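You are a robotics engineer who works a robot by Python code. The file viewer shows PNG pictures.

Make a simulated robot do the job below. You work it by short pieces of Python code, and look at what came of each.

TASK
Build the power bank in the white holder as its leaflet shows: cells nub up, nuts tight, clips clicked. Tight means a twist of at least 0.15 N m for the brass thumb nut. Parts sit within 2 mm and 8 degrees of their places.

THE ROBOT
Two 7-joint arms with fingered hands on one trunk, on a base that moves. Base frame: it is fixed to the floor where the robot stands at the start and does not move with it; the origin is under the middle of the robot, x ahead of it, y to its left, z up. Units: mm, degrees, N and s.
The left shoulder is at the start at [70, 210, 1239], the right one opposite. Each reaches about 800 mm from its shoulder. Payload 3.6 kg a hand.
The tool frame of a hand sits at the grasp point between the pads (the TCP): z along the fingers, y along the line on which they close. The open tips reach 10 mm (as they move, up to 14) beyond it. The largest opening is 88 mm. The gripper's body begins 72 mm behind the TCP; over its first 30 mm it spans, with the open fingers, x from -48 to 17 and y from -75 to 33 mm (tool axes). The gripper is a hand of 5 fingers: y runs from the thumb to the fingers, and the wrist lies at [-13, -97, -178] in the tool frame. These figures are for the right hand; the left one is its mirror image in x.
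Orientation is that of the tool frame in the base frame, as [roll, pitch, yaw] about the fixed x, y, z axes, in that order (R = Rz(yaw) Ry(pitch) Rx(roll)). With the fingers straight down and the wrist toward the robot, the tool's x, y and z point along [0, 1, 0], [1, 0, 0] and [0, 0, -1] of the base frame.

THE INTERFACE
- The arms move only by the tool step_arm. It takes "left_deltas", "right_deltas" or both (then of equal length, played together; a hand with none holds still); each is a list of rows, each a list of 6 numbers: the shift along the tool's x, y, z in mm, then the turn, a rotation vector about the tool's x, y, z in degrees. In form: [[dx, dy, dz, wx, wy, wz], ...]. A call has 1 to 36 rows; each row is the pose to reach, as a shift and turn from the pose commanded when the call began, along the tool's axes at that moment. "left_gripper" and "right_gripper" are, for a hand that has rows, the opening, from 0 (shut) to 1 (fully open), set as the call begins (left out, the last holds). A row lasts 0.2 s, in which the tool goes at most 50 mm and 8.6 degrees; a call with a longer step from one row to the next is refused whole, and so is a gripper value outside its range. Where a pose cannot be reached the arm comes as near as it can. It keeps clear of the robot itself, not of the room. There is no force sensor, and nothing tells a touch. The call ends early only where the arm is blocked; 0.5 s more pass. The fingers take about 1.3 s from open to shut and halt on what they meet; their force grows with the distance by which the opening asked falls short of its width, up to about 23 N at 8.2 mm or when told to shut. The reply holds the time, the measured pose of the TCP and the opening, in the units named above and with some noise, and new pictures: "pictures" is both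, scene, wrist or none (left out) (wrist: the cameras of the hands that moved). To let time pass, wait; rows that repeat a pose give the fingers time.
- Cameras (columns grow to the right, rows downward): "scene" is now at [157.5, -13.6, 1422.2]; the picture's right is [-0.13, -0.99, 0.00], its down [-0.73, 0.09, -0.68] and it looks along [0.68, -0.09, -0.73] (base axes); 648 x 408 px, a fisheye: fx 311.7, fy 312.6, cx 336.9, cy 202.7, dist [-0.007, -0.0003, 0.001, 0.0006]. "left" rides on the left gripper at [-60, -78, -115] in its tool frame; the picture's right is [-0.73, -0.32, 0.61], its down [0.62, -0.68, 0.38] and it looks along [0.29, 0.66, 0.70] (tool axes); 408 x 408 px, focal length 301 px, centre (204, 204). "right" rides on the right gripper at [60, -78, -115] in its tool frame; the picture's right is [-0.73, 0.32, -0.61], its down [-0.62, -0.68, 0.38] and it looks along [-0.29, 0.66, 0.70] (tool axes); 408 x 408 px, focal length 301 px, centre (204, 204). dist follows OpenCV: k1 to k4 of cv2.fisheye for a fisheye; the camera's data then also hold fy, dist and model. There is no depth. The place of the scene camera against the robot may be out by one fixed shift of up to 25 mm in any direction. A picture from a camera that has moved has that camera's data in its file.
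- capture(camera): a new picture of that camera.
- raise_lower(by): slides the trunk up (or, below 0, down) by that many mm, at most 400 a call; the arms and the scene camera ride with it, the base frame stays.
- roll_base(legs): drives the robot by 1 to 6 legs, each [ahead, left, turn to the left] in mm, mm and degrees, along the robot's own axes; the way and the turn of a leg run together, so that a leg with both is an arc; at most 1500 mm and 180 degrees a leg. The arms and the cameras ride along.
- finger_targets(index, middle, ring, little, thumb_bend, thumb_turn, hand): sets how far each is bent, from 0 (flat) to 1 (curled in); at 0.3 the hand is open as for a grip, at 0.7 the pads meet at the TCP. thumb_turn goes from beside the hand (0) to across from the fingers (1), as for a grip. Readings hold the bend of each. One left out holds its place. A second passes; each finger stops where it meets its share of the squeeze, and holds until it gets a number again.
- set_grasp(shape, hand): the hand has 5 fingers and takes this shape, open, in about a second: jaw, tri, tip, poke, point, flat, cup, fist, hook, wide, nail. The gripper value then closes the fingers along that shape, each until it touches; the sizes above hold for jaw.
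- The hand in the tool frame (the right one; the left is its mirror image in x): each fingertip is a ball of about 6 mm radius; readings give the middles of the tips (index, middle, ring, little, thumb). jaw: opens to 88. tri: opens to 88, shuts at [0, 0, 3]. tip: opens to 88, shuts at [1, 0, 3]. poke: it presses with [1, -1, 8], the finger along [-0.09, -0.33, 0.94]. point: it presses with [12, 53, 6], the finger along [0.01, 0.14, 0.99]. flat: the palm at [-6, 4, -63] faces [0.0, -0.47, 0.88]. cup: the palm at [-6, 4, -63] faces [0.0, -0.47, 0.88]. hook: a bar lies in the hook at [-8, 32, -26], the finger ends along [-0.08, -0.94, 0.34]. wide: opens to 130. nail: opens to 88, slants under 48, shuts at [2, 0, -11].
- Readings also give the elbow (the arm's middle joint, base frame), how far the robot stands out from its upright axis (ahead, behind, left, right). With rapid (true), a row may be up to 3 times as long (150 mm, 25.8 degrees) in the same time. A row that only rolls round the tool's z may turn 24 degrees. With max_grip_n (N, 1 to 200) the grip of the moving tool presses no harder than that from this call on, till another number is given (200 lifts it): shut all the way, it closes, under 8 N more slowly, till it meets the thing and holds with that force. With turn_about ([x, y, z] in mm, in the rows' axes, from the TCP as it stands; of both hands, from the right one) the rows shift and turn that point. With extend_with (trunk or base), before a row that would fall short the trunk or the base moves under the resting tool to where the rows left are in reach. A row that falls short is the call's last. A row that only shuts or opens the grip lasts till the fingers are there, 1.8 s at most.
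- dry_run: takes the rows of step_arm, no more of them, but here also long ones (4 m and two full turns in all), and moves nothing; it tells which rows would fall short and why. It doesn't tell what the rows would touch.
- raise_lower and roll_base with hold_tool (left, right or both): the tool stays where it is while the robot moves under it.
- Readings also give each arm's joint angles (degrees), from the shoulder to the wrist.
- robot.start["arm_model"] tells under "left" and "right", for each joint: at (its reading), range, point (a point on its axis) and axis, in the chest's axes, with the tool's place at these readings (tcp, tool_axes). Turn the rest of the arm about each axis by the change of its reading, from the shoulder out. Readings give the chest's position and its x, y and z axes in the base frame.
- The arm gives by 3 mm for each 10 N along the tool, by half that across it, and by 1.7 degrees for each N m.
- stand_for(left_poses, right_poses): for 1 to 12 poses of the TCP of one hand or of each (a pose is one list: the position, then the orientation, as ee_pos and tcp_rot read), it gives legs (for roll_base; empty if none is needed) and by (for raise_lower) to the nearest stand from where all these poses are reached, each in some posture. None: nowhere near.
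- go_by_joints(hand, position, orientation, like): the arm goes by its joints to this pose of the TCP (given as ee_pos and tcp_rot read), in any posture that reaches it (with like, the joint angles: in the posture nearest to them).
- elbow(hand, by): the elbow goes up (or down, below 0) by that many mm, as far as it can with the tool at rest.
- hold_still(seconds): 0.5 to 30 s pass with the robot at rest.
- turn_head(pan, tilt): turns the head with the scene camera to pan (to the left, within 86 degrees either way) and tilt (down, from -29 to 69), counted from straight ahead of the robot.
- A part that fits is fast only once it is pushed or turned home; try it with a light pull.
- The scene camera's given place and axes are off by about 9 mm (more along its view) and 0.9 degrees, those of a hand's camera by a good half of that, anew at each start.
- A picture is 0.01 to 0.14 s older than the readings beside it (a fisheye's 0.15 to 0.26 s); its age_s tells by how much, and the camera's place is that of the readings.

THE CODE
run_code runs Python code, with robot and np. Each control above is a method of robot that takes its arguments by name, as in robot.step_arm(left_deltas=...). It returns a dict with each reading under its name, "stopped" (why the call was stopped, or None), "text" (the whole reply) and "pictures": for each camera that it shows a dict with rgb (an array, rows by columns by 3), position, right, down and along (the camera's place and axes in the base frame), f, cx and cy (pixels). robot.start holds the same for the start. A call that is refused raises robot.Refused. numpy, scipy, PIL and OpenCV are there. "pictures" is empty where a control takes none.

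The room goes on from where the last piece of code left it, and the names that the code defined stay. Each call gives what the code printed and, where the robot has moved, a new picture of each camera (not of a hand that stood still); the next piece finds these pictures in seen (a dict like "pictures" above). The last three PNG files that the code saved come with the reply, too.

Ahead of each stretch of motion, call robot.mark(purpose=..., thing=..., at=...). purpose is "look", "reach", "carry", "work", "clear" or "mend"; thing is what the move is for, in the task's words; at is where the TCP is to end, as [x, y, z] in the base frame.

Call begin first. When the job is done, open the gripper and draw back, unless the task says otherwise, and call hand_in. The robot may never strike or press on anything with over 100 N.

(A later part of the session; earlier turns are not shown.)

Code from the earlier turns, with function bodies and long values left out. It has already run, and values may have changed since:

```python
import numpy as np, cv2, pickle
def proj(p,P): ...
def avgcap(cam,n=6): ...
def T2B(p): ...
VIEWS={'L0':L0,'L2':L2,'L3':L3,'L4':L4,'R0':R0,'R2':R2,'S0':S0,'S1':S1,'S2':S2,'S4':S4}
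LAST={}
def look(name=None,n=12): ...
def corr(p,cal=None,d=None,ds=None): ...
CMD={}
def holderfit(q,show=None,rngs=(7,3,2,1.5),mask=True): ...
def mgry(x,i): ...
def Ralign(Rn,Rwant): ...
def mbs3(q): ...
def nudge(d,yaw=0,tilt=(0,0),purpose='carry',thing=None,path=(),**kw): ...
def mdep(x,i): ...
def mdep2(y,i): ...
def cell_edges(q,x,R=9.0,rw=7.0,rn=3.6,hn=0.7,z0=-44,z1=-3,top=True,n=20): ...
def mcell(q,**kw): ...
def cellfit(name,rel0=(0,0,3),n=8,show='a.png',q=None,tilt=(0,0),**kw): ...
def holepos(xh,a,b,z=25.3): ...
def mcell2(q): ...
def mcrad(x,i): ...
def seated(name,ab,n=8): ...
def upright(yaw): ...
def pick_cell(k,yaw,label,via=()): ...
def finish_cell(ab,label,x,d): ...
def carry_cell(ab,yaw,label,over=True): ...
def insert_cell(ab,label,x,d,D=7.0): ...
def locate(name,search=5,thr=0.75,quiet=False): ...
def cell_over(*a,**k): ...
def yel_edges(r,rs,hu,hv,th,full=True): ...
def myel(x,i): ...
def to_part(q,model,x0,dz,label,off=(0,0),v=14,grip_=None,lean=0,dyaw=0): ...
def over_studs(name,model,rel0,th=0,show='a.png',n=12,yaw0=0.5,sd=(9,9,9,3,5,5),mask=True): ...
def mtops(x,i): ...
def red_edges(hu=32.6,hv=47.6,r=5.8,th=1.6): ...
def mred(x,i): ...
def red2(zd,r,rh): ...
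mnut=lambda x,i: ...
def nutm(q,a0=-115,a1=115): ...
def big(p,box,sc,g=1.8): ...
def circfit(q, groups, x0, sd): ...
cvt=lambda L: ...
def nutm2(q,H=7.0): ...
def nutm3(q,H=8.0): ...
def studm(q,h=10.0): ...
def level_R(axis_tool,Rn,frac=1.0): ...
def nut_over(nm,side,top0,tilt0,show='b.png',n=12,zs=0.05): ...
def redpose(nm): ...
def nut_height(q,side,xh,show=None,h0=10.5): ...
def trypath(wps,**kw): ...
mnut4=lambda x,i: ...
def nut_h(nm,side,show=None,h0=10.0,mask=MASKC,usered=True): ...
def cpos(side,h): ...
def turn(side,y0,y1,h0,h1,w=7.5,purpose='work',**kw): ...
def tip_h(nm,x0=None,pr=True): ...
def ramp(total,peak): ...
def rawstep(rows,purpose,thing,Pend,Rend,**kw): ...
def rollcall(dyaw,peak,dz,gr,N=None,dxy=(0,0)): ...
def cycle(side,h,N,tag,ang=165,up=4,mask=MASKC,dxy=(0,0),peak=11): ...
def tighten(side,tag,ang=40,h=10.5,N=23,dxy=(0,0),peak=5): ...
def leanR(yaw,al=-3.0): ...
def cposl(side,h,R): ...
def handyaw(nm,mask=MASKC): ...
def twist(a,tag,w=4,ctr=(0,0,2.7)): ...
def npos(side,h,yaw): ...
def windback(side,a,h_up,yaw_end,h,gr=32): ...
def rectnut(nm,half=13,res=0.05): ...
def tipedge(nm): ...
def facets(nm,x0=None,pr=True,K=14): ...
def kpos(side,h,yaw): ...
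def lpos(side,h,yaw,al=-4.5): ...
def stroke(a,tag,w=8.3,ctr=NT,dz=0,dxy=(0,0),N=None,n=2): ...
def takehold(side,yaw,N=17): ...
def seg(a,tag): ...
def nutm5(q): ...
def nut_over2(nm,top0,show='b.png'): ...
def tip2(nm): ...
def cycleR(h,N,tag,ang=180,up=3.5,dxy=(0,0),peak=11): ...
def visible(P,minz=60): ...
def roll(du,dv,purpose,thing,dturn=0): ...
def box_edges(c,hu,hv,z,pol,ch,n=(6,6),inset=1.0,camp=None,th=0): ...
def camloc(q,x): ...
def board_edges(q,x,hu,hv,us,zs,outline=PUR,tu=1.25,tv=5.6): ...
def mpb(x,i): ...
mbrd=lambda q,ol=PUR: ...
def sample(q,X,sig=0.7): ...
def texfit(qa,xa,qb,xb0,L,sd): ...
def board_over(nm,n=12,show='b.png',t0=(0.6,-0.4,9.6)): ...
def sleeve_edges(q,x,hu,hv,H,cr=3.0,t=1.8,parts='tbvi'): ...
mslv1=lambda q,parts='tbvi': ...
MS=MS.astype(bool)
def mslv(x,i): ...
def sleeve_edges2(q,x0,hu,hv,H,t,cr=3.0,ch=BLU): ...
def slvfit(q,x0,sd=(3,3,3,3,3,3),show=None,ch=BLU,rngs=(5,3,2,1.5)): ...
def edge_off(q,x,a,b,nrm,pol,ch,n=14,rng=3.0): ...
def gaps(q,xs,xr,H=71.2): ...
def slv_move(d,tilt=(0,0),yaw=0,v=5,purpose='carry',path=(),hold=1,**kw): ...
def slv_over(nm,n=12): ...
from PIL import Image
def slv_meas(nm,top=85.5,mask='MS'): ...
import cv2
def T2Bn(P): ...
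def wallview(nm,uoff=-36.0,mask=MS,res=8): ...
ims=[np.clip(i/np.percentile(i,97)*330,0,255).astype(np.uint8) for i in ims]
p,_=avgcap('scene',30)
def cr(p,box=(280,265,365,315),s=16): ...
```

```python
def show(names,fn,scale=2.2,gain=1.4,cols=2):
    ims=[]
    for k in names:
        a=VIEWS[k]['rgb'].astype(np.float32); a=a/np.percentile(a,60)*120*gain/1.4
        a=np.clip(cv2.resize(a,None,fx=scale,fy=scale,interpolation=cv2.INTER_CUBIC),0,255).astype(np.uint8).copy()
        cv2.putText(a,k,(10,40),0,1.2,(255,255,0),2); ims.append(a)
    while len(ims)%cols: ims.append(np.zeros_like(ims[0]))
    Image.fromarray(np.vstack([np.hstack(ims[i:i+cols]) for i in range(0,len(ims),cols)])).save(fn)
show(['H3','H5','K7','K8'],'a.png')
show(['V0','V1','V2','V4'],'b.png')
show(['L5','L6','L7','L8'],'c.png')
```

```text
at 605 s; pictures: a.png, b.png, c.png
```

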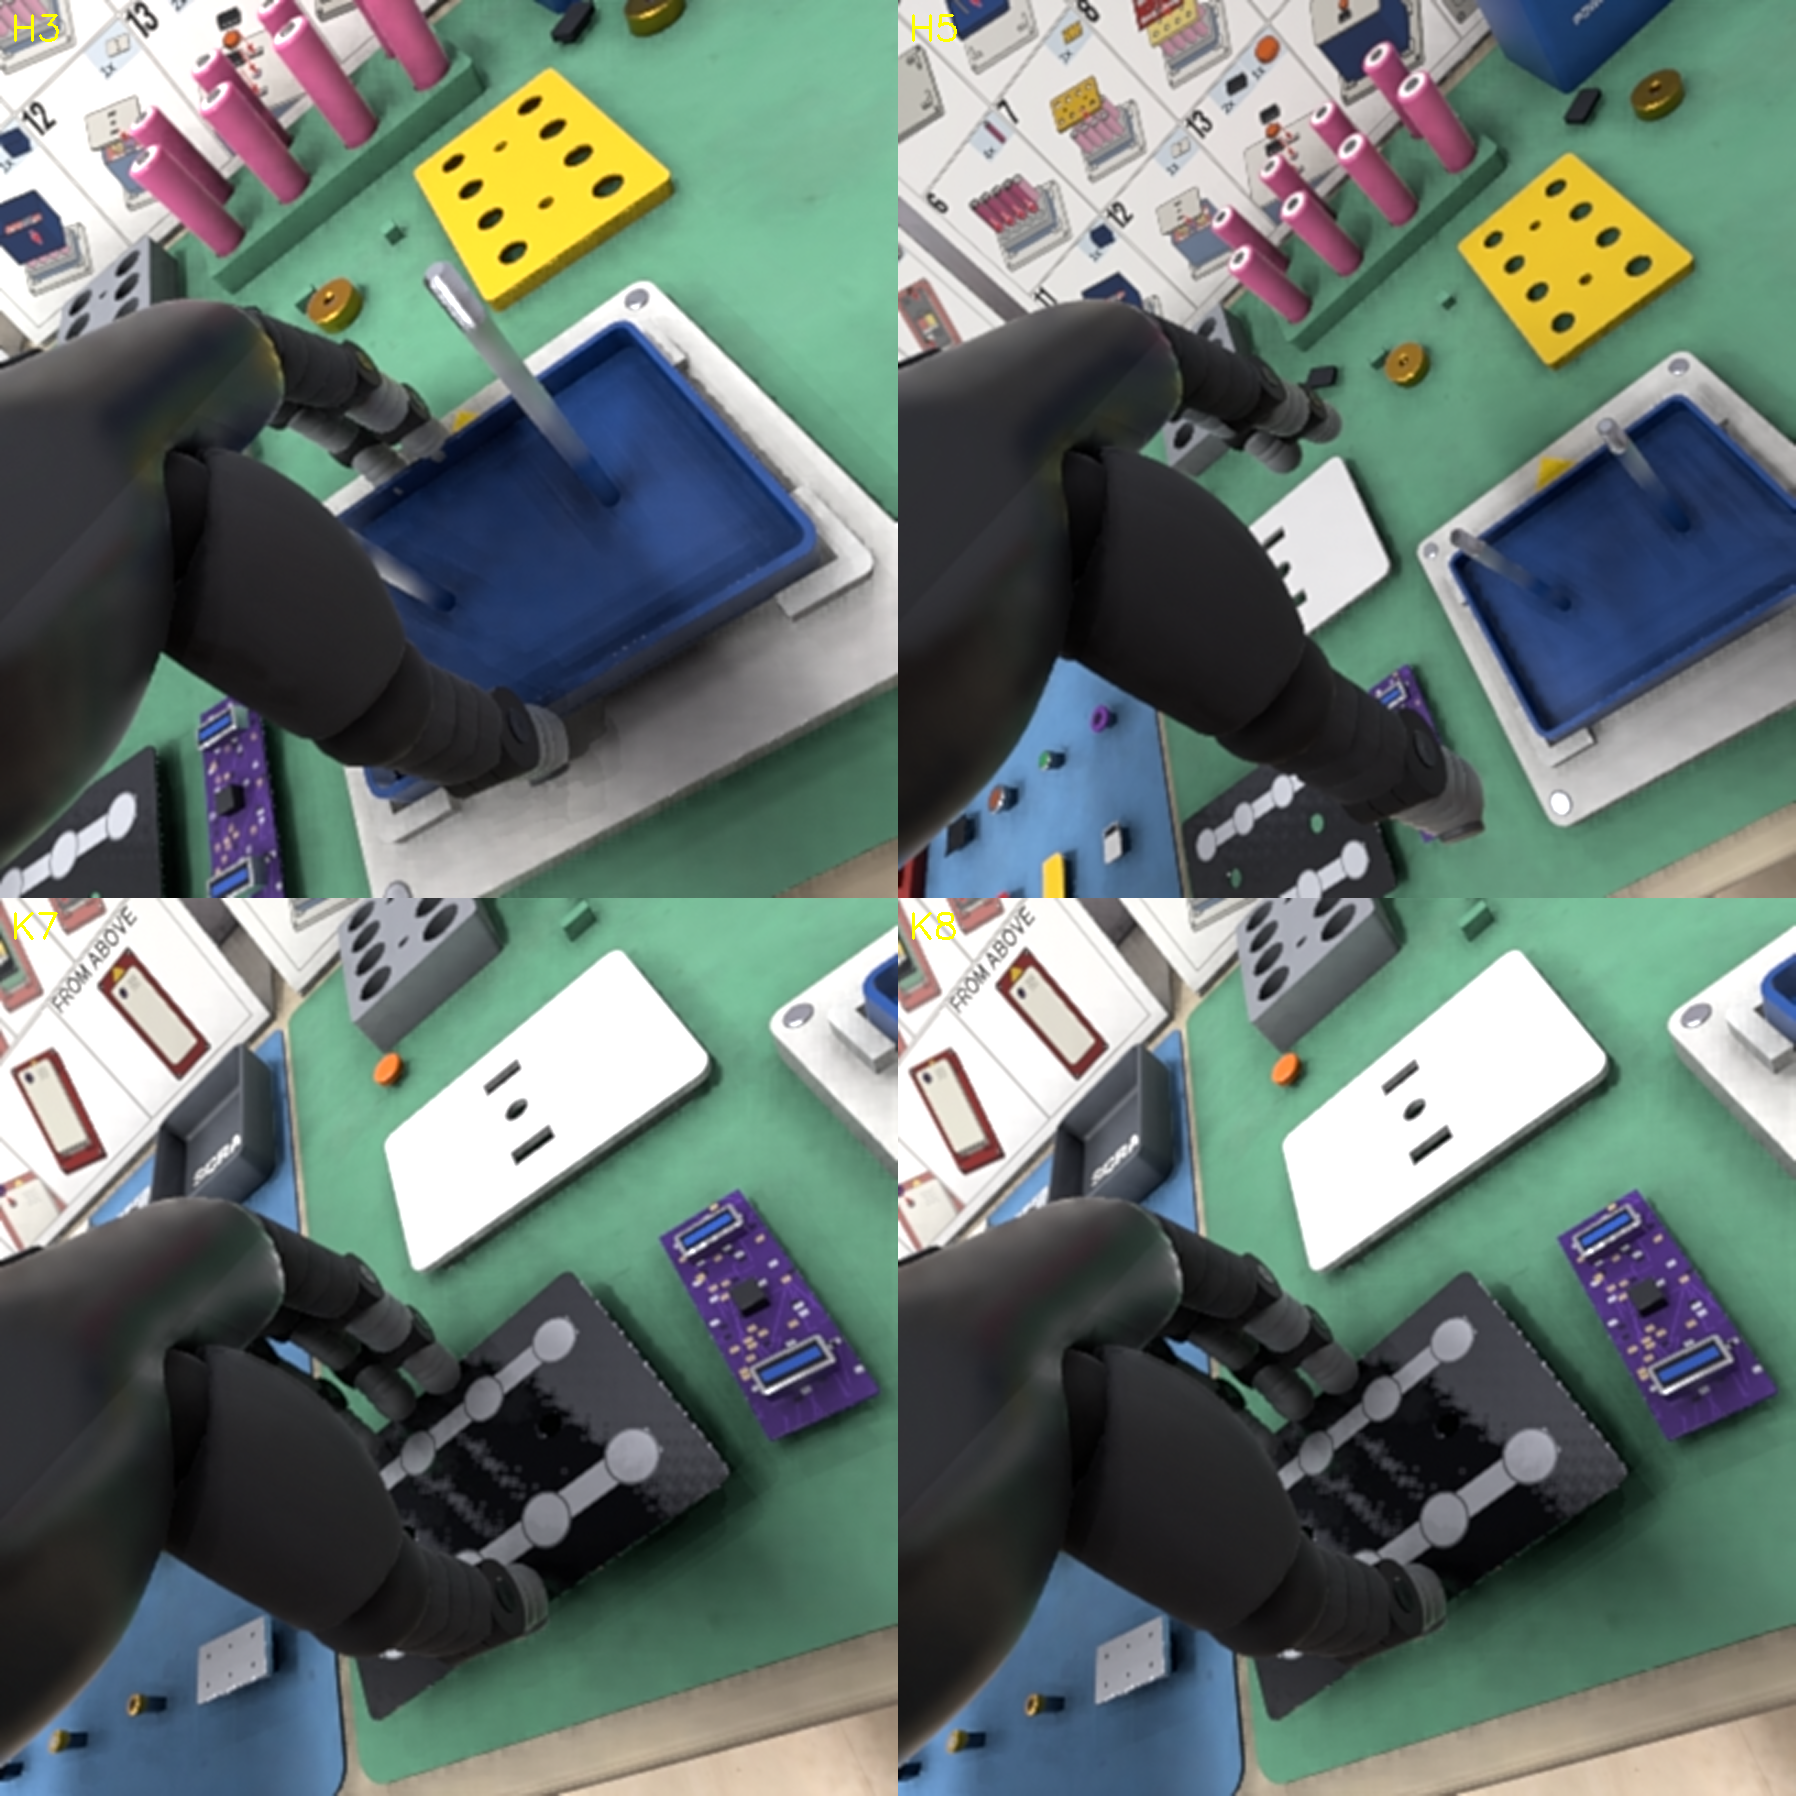

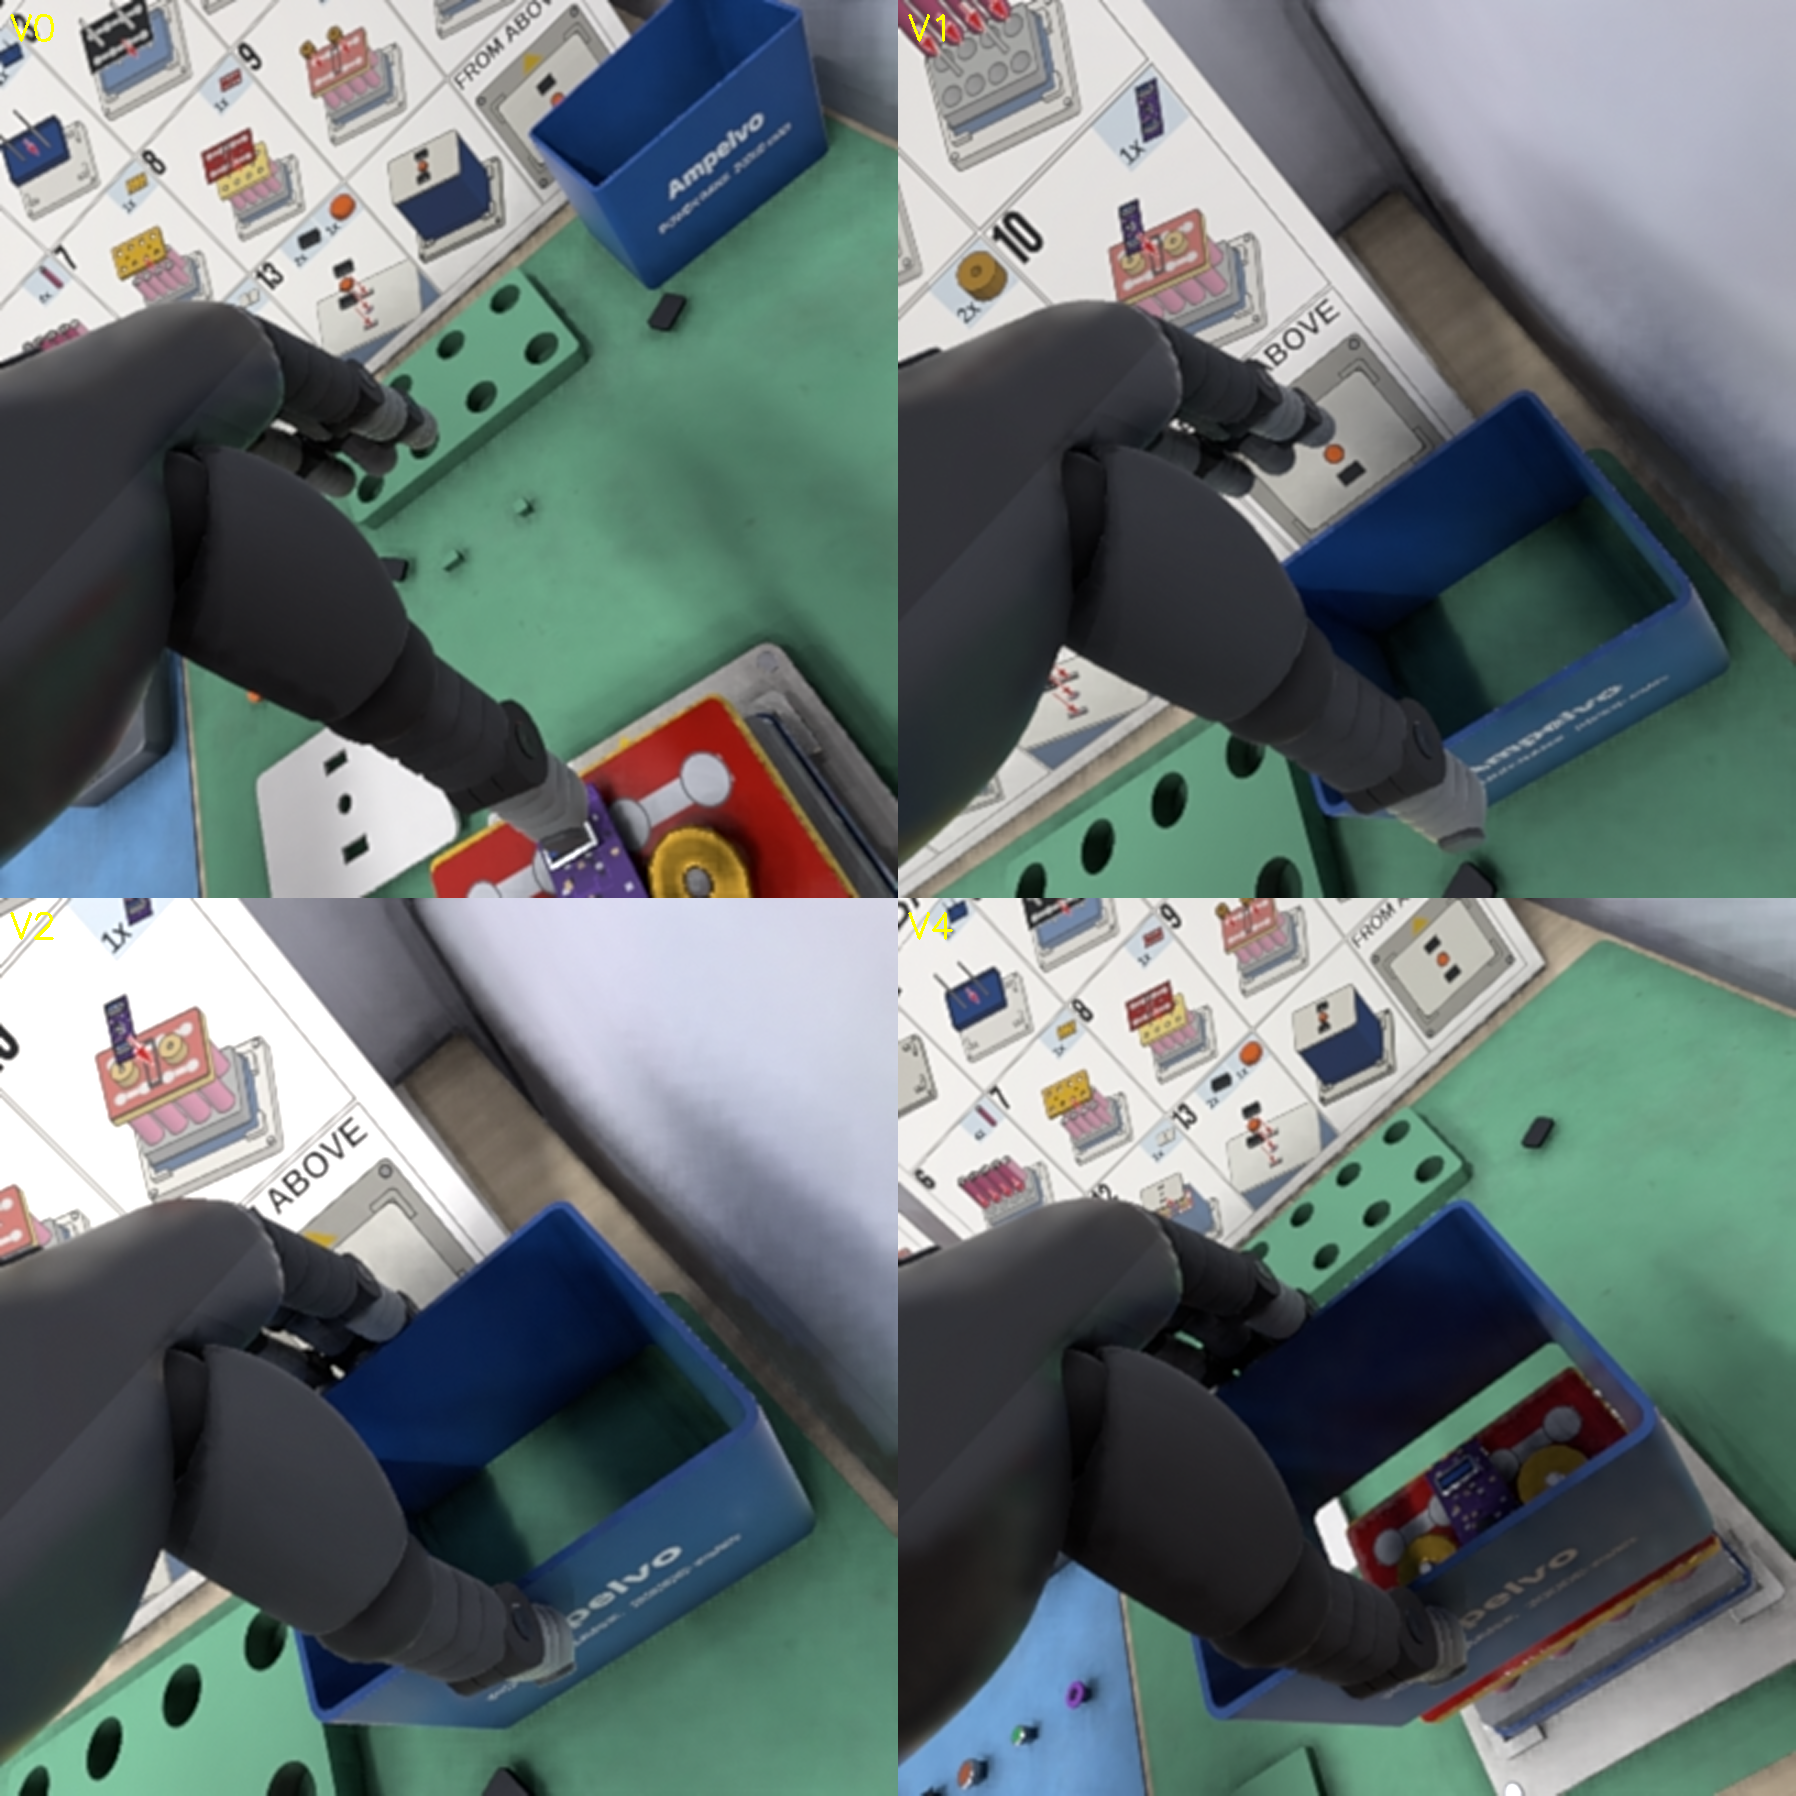

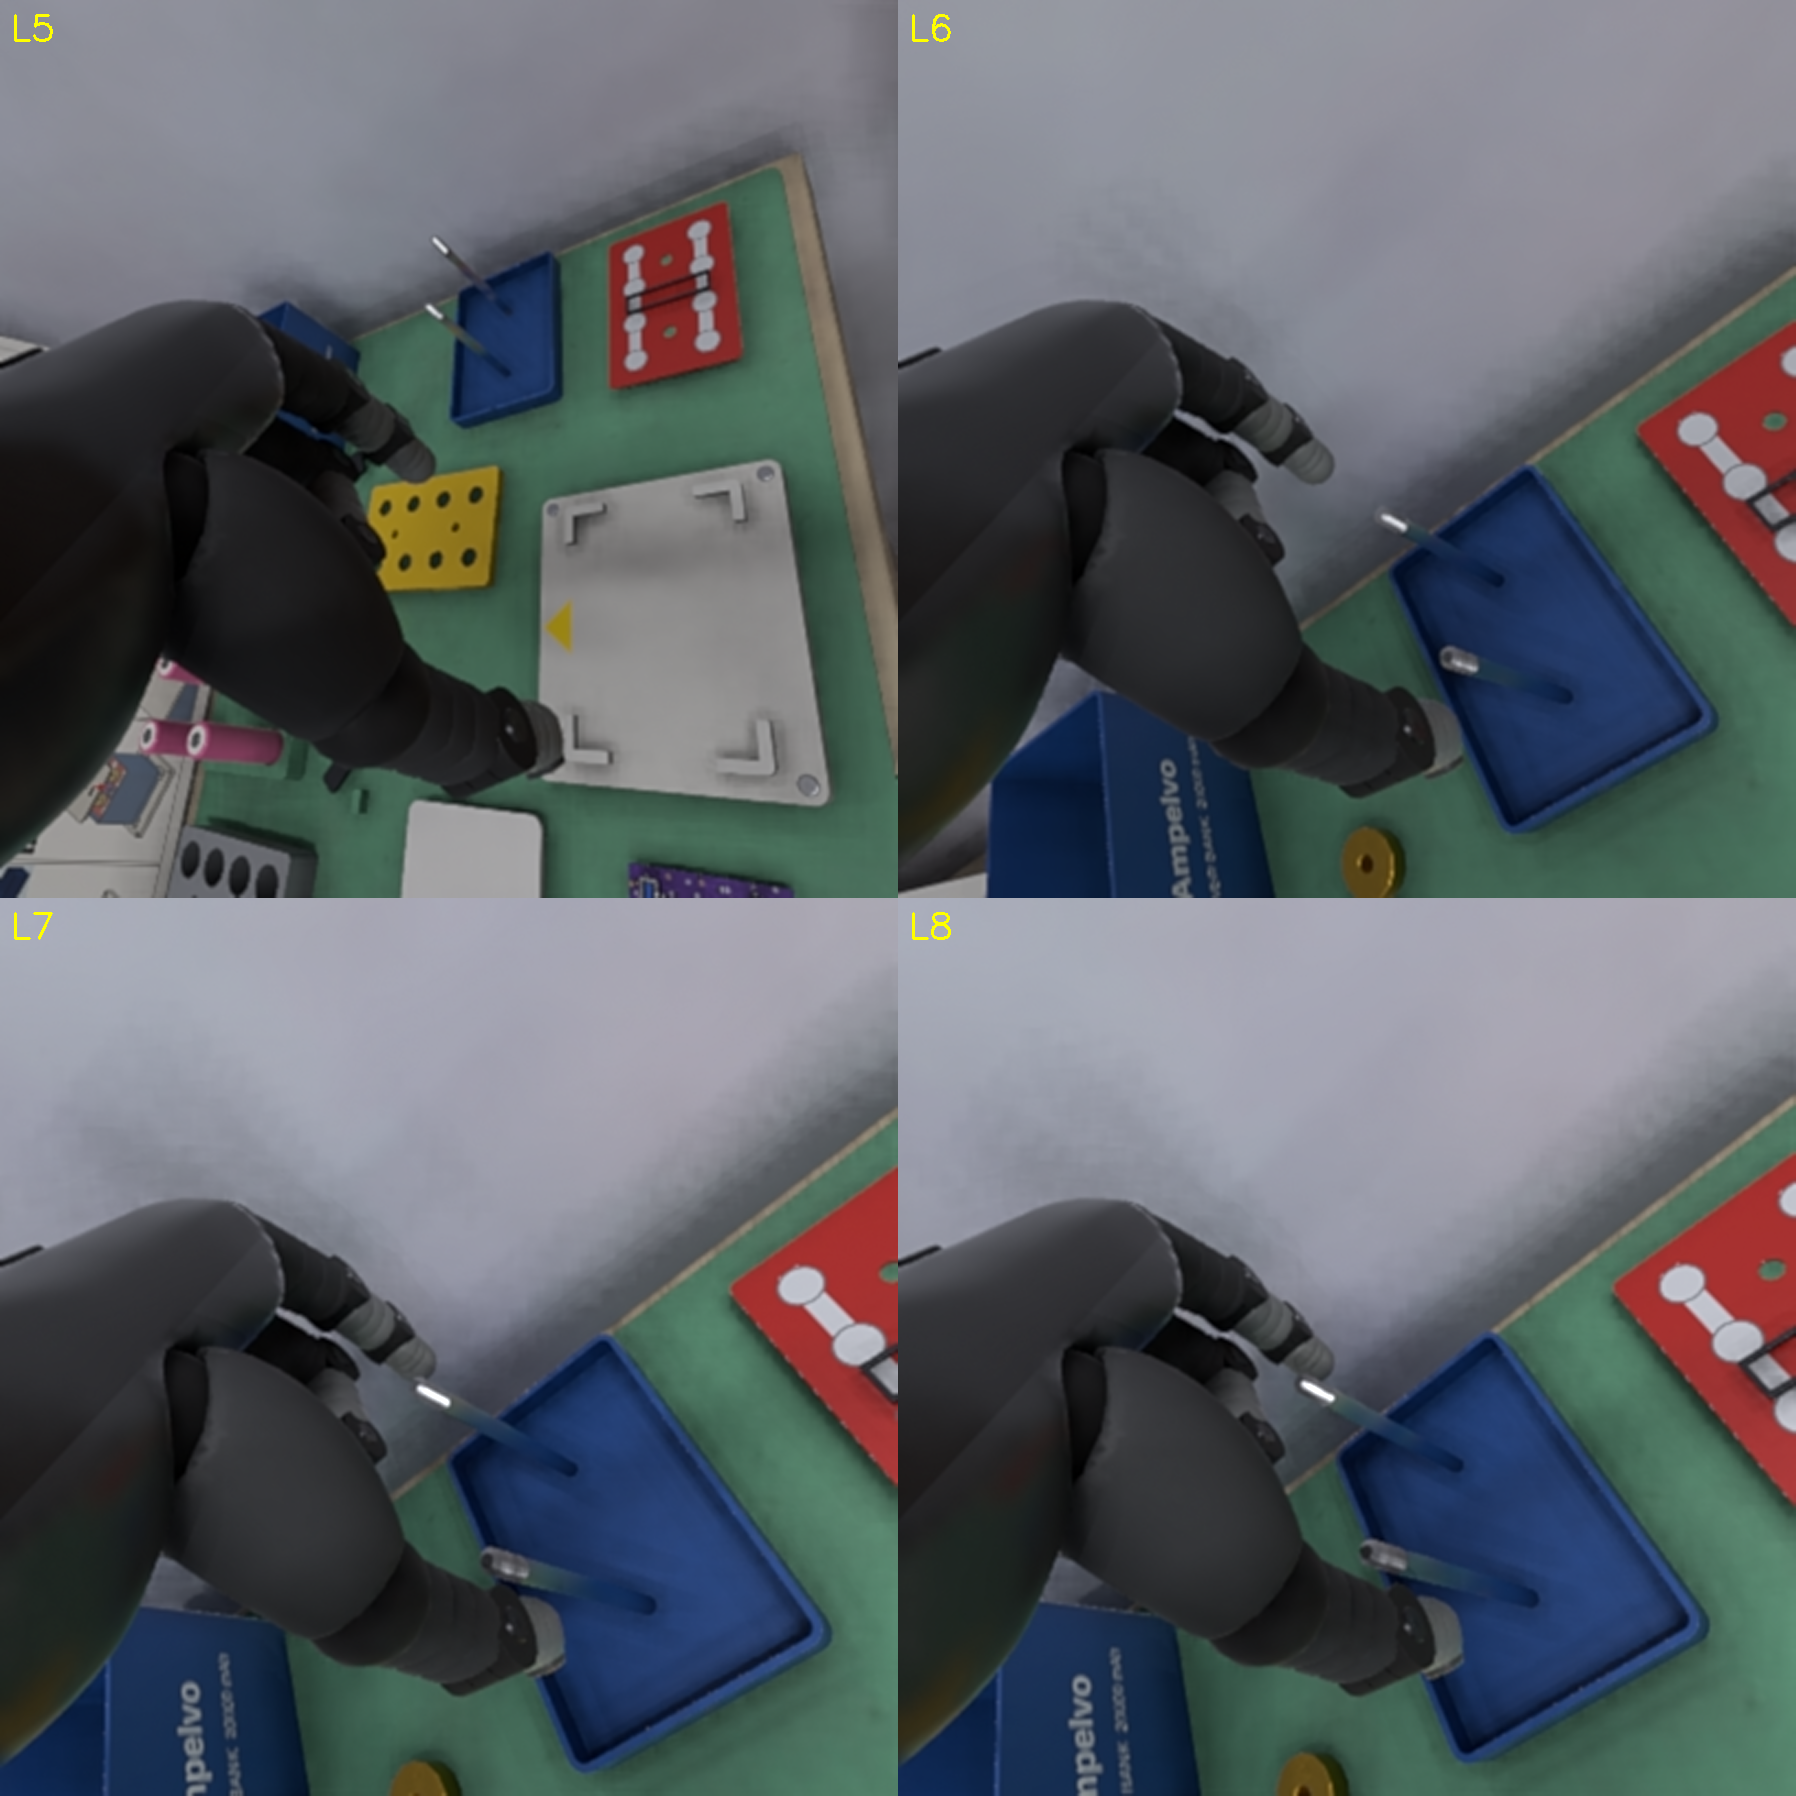

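```python
def leaf(q,vr=(-60,-560),hr=(150,-10),res=3.5,n=(-0.82,0,0.57),X0=(835,-300,863)):
    n=np.array(n)/np.linalg.norm(n); up=np.array([n[2],0,-n[0]]); X0=np.array(X0,float)
    vs=np.arange(vr[0],vr[1],-1/res); hs=np.arange(hr[0],hr[1],-1/res); V,H=np.meshgrid(vs,hs)
    P=X0+H[...,None]*up+(V[...,None]-X0[1])*np.array([0,1.,0])
    px=np.asarray(proj(q,T2Bn(P.reshape(-1,3)))).reshape(P.shape[:2]+(-1,))
    im=cv2.remap(q['rgb'].astype(np.float32),px[...,0].astype(np.float32),px[...,1].astype(np.float32),cv2.INTER_CUBIC)
    return np.clip(im/np.percentile(im,90)*235,0,255).astype(np.uint8)
for pt in [(860,-130,900),(860,-215,900),(860,-300,900)]:
    try: print(pt, visible(np.array(pt,float)))
    except Exception as e: print(e)
ims=[leaf(corr(VIEWS[k]),hr=(120,-10)) for k in ['V9','H3','V1']]
Image.fromarray(np.vstack(ims)).save('a.png')
```

```text
(860, -130, 900) [(380, 'U3', [68.0, 61.0]), (381, 'U2', [68.0, 59.0]), (391, 'H2', [27.0, 107.0]), (392, 'U4', [79.0, 70.0]), (392, 'U5', [79.0, 70.0]), (394, 'U1', [82.0, 71.0]), (400, 'H1', [35.0, 111.0]), (400, 'N12', [163.0, 27.0]), (400, 'N13', [163.0, 26.0]), (402, 'N11', [165.0, 28.0]), (404, 'N10', [167.0, 30.0]), (407, 'N9', [169.0, 32.0]), (416, 'G8', [36.0, 131.0]), (418, 'K14', [40.0, 131.0]), (419, 'G7', [41.0, 133.0]), (420, 'N8', [174.0, 43.0]), (428, 'N34', [112.0, 81.0]), (429, 'N32', [114.0, 82.0]), (430, 'N31', [114.0, 83.0]), (439, 'M110', [144.0, 55.0]), (439, 'M6', [130.0, 62.0]), (440, 'M100', [145.0, 54.0]), (440, 'M101', [145.0, 55.0]), (440, 'M111', [145.0, 53.0]), (440, 'N20', [120.0, 90.0]), (441, 'M80', [145.0, 56.0]), (441, 'M81', [145.0, 58.0]), (441, 'M90', [144.0, 55.0]), (441, 'N17', [123.0, 89.0]), (441, 'N23', [122.0, 89.0]), (441, 'N24', [123.0, 90.0]), (442, 'M82', [145.0, 56.0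]), (442, 'N21', [123.0, 91.0]), (442, 'N22', [123.0, 90.0]), (442, 'N25', [123.0, 90.0]), (443, 'M5', [132.0, 65.0]), (445, 'N38', [124.0, 92.0]), (446, 'N39', [126.0, 94.0]), (447, 'M7', [148.0, 59.0]), (447, 'N37', [126.0, 92.0]), (449, 'N28', [133.0, 97.0]), (451, 'N16', [130.0, 95.0]), (451, 'N27', [131.0, 96.0]), (453, 'M4', [143.0, 71.0]), (461, 'U0', [121.0, 130.0]), (480, 'M12', [119.0, 120.0]), (481, 'M13', [120.0, 120.0]), (629, 'L0', [220.0, 148.0]), (647, 'L2', [255.0, 80.0])]
(860, -215, 900) [(224, 'C0', [152.0, 382.0]), (371, 'H3', [72.0, 59.0]), (372, 'H4', [72.0, 59.0]), (375, 'H2', [74.0, 64.0]), (382, 'H1', [81.0, 69.0]), (391, 'N34', [156.0, 41.0]), (392, 'N32', [157.0, 43.0]), (393, 'G8', [74.0, 86.0]), (393, 'K14', [76.0, 86.0]), (393, 'M81', [190.0, 27.0]), (393, 'N31', [158.0, 44.0]), (396, 'G7', [78.0, 88.0]), (396, 'K13', [78.0, 89.0]), (399, 'M4', [179.0, 32.0]), (399, 'M7', [192.0, 28.0]), (400, 'L5b', [67.0, 353.0]), (403, 'N20', [163.0, 52.0]), (404, 'N17', [165.0, 52.0]), (404, 'N23', [165.0, 52.0]), (404, 'N24', [166.0, 53.0]), (405, 'N21', [166.0, 53.0]), (405, 'N22', [166.0, 53.0]), (405, 'N25', [165.0, 52.0]), (408, 'N38', [167.0, 55.0]), (409, 'N39', [169.0, 57.0]), (410, 'N37', [168.0, 56.0]), (411, 'N28', [175.0, 60.0]), (413, 'N16', [173.0, 59.0]), (413, 'N27', [173.0, 60.0]), (416, 'V9', [98.0, 103.0]), (421, 'V10', [103.0, 105.0]), (422, 'L5', [58.0, 345.0]), (425, 'V8', [105.0, 110.0]), (429, 'R13', [111.0, 106.0]), (429, 'R14', [112.0, 106.0]), (430, 'N29', [140.0, 98.0]), (430, 'U10', [113.0, 106.0]), (430, 'U8', [113.0, 106.0]), (431, 'U7', [114.0, 106.0]), (431, 'U9', [115.0, 107.0]), (433, 'N30', [140.0, 99.0]), (433, 'R12', [116.0, 108.0]), (433, 'Y8', [111.0, 110.0]), (436, 'Y7', [116.0, 111.0]), (437, 'K12', [117.0, 114.0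]), (437, 'V11', [112.0, 114.0]), (438, 'G6', [116.0, 115.0]), (439, 'R11', [119.0, 112.0]), (439, 'U6', [120.0, 108.0]), (440, 'V12', [114.0, 117.0]), (441, 'M12', [157.0, 87.0]), (441, 'R10', [121.0, 116.0]), (441, 'V13', [112.0, 116.0]), (442, 'K11', [120.0, 119.0]), (442, 'V14', [113.0, 117.0]), (443, 'M13', [158.0, 88.0]), (443, 'U0', [157.0, 88.0]), (444, 'G5', [122.0, 117.0]), (444, 'Y5', [122.0, 118.0]), (445, 'H5', [144.0, 98.0]), (445, 'Y6', [123.0, 118.0]), (446, 'K10', [120.0, 120.0]), (448, 'V6', [122.0, 123.0]), (448, 'V7', [122.0, 123.0]), (453, 'G4', [121.0, 124.0]), (460, 'U11', [129.0, 137.0]), (465, 'V5', [131.0, 132.0]), (470, 'V4', [137.0, 136.0]), (533, 'L4', [175.0, 150.0]), (610, 'L3', [211.0, 178.0]), (624, 'L0', [244.0, 115.0]), (642, 'L2', [279.0, 47.0])]
(860, -300, 900) [(184, 'Pc7', [141.0, 354.0]), (185, 'Qc7', [143.0, 349.0]), (190, 'Qc2', [108.0, 376.0]), (193, 'Pc2', [114.0, 379.0]), (368, 'K14', [118.0, 34.0]), (369, 'G8', [116.0, 35.0]), (371, 'K13', [119.0, 38.0]), (372, 'G7', [120.0, 38.0]), (398, 'V9', [142.0, 59.0]), (401, 'V10', [147.0, 62.0]), (403, 'M12', [203.0, 49.0]), (403, 'U10', [153.0, 60.0]), (404, 'M13', [203.0, 50.0]), (404, 'N29', [183.0, 54.0]), (404, 'U8', [153.0, 61.0]), (404, 'V0', [174.0, 124.0]), (405, 'R9', [29.0, 112.0]), (405, 'U7', [154.0, 60.0]), (405, 'U9', [155.0, 62.0]), (406, 'N30', [182.0, 55.0]), (407, 'R13', [154.0, 63.0]), (407, 'R14', [155.0, 63.0]), (407, 'V8', [149.0, 67.0]), (409, 'Y8', [152.0, 66.0]), (411, 'R12', [159.0, 66.0]), (412, 'K12', [156.0, 69.0]), (412, 'U6', [159.0, 64.0]), (412, 'Y7', [156.0, 68.0]), (414, 'G6', [156.0, 71.0]), (415, 'V11', [154.0, 72.0]), (418, 'K11', [159.0, 75.0]), (418, 'R11', [161.0, 70.0]), (419, 'V12', [155.0, 76.0]), (420, 'G5', [162.0, 75.0]), (420, 'R10',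 [163.0, 75.0]), (420, 'V13', [154.0, 75.0]), (420, 'V14', [155.0, 76.0]), (420, 'Y5', [162.0, 75.0]), (421, 'H5', [186.0, 54.0]), (421, 'Y6', [163.0, 76.0]), (422, 'K10', [159.0, 77.0]), (424, 'U0', [197.0, 41.0]), (429, 'R1', [45.0, 123.0]), (430, 'V6', [164.0, 84.0]), (430, 'V7', [164.0, 84.0]), (431, 'G4', [159.0, 82.0]), (440, 'U11', [170.0, 99.0]), (446, 'V5', [173.0, 95.0]), (452, 'V4', [177.0, 99.0]), (527, 'L4', [204.0, 110.0]), (604, 'L3', [236.0, 144.0]), (618, 'L0', [269.0, 81.0])]
at 605 s; pictures: a.png
```

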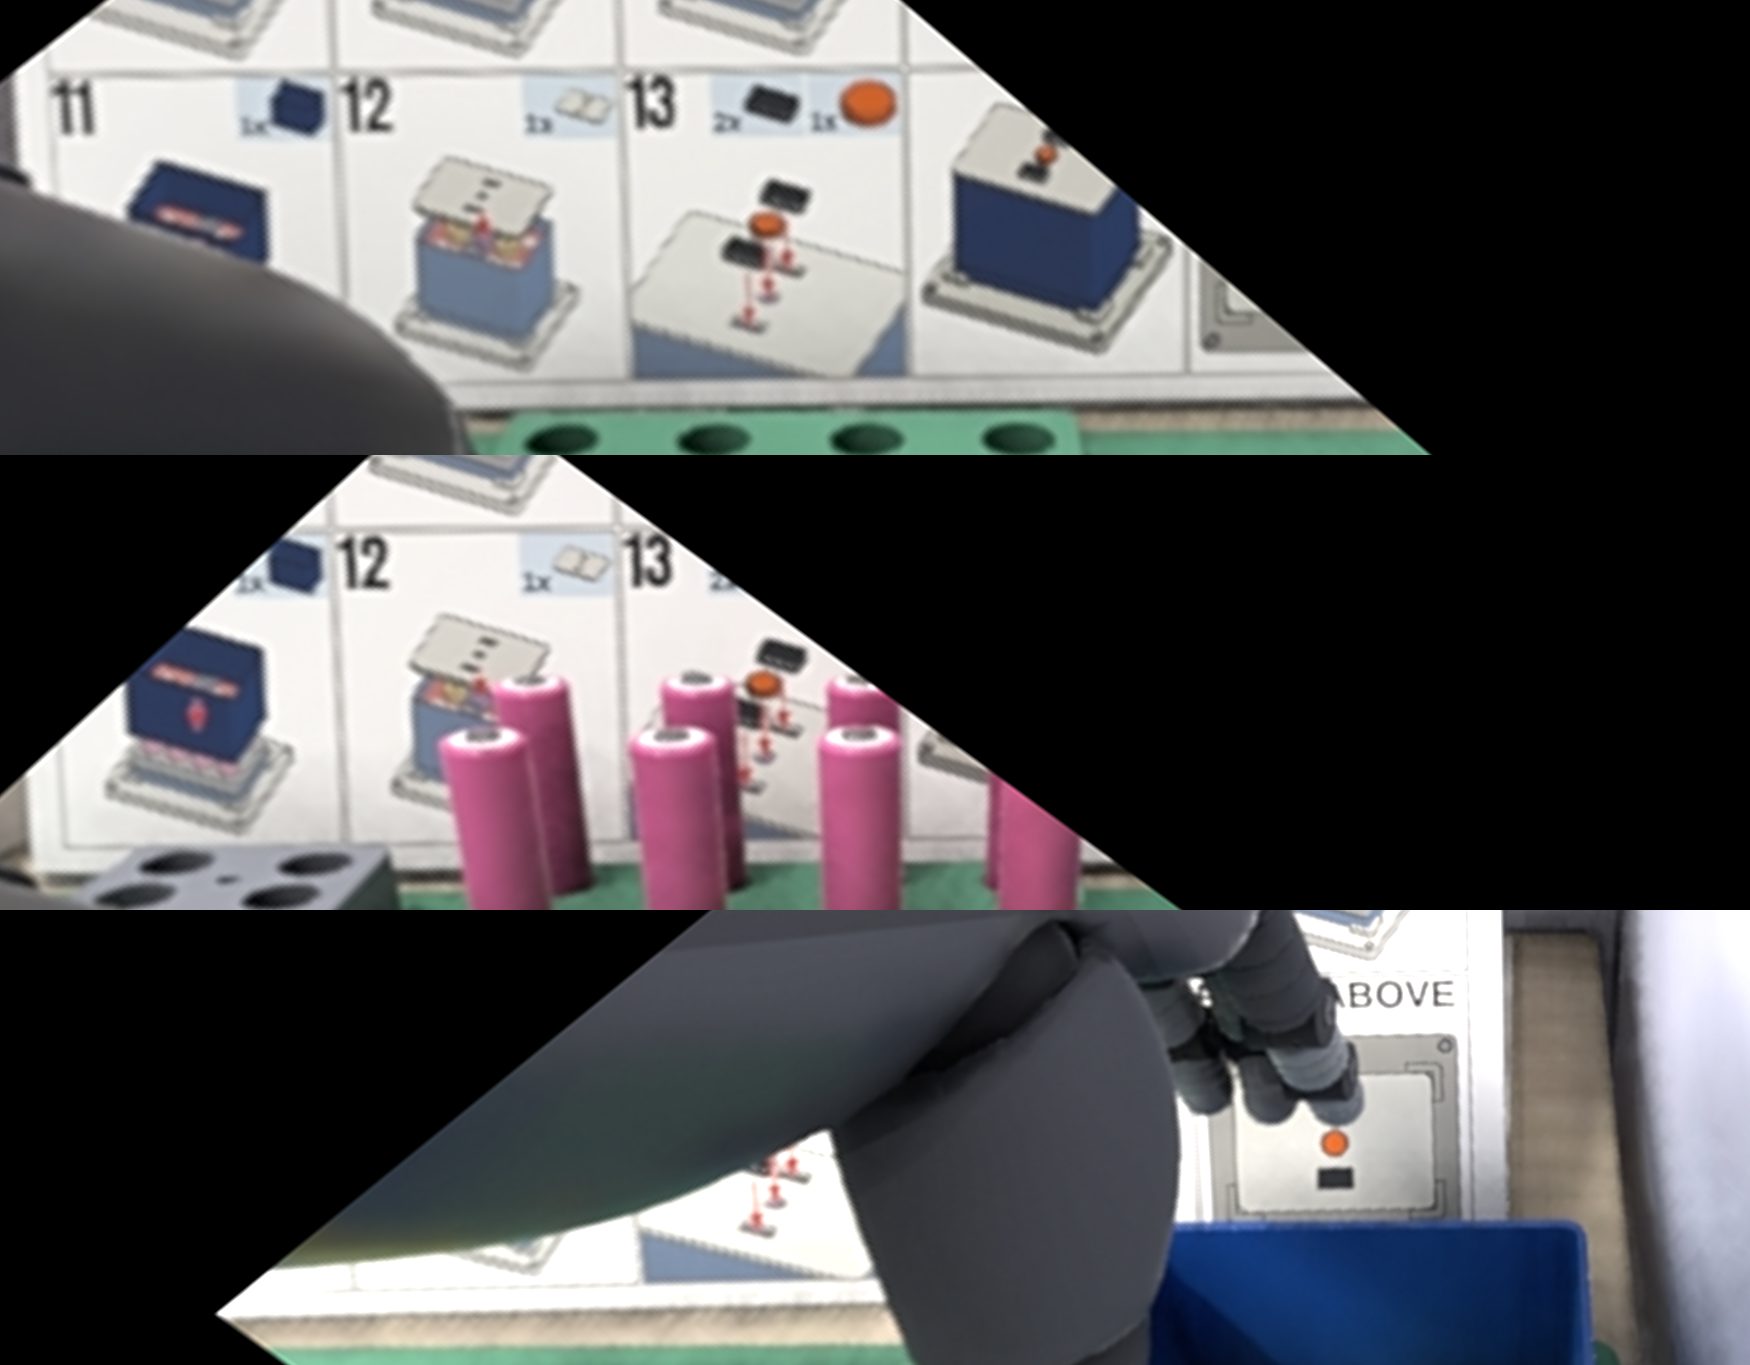

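```python
nudge([-0.2,0,8],tilt=(0,-0.5),purpose='work',thing='blue sleeve',v=4,hold=0)
p=look('V15',8)
x,xh,q=slv_meas('V15',95)
print(LAST['r']['left_fingertips'],CMD['P'])
Image.fromarray(np.clip(VIEWS['V15']['rgb']*1.5,0,255).astype(np.uint8)).resize((1224,1224),Image.LANCZOS).save('a.png')
```

```text
t=606.7 TCP [521.4, -293.7, 976.5] yaw/tilt [0.12, -2.09, -0.6]  err [0.0, 1.6, -0.7] rot [-0.09, -0.1, -0.18] open 38.8 q [135, 10, -124, 129, 82, -70, 136] 
holder pose [522.45, -290.6, 871.88, 0.43] n 77/80 mad 0.07 sd [0.04, 0.04, 0.14] | rel TCP [1.09, 3.05, -104.53] hand yaw [0.12, -2.09, -0.6]
sleeve pose [522.8, -290.91, 971.35, 2.03, -0.74, 0.24] n 32/44 mad 0.17 sd [0.1, 0.24, 0.32] | rel TCP [1.44, 2.74, -5.07] hand yaw [0.12, -2.09, -0.6]
  tool [2.92 1.39 4.98] top - holder [ 0.35 -0.31 99.47] yaw/tilt [ 2.03 -0.74  0.24]
[[-5.3, 39.9, 2.6], [9.3, 25.8, 3.2], [22.8, 28.8, -0.1], [35.3, 27.8, -9.8], [0.2, -19.1, 3.0]] [ 521.4 -295.3  977.2]
at 608 s; pictures: scene, left, a.png
```

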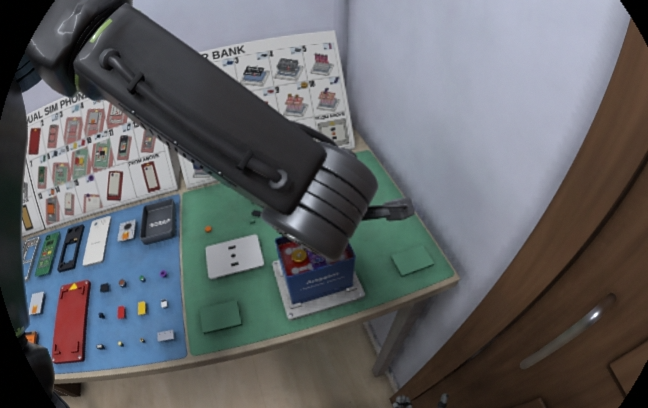

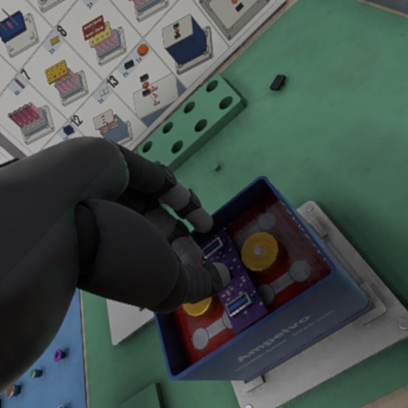

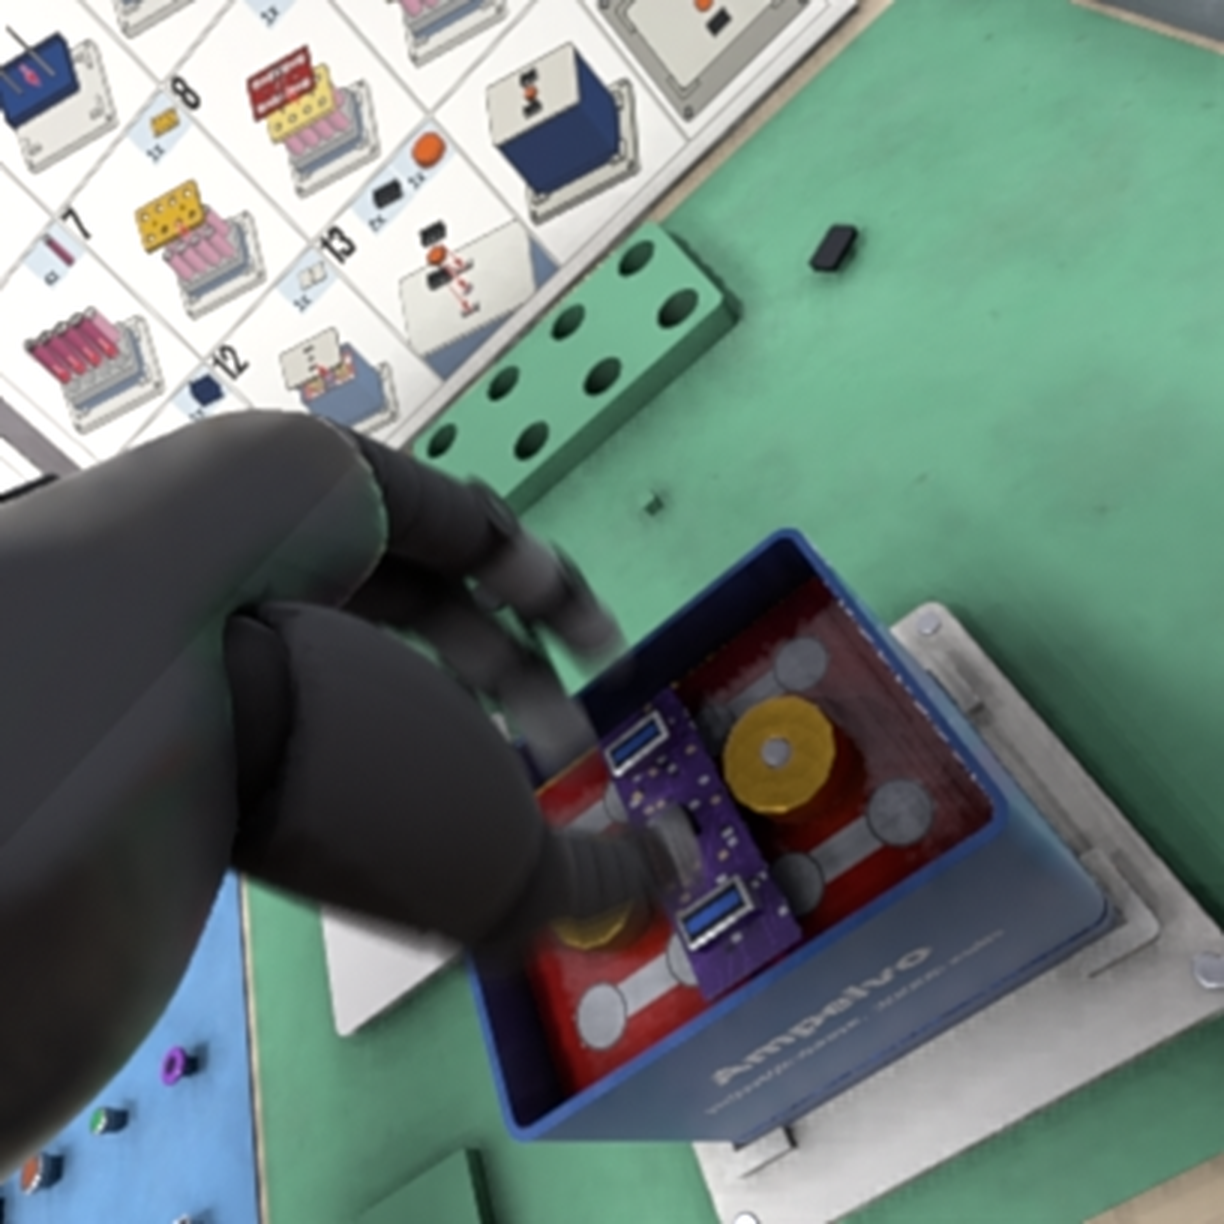

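```python
p=look('V16',16)
x,xh,q=slv_meas('V16',86)
Image.fromarray(np.clip(VIEWS['V16']['rgb']*1.5,0,255).astype(np.uint8)).resize((1224,1224),Image.LANCZOS).save('a.png')
ims=[wallview(k)[0] for k in ['V13','V16']]
ims=[np.clip(i/np.percentile(i,97)*330,0,255).astype(np.uint8) for i in ims]
Image.fromarray(np.hstack(ims)).save('b.png')
```

```text
holder pose [522.4, -290.6, 871.93, 0.44] n 78/86 mad 0.08 sd [0.04, 0.04, 0.15] | rel TCP [1.09, 3.02, -104.47] hand yaw [0.12, -2.09, -0.59]
sleeve pose [522.0, -289.89, 958.88, 0.08, -1.54, 0.44] n 60/82 mad 0.19 sd [0.05, 0.15, 0.11] | rel TCP [0.69, 3.74, -17.52] hand yaw [0.12, -2.09, -0.59]
  tool [ 4.38  0.52 17.38] top - holder [-0.4   0.72 86.95] yaw/tilt [ 0.08 -1.54  0.44]
holder pose [521.93, -292.56, 869.94, 0.37] n 78/90 mad 0.10 sd [0.04, 0.03, 0.14] | rel TCP [2.83, 3.1, -93.79] hand yaw [0.09, -2.57, -0.37]
holder pose [522.4, -290.6, 871.93, 0.44] n 78/86 mad 0.08 sd [0.04, 0.04, 0.15] | rel TCP [1.09, 3.02, -104.47] hand yaw [0.12, -2.09, -0.59]
at 608 s; pictures: a.png, b.png
```

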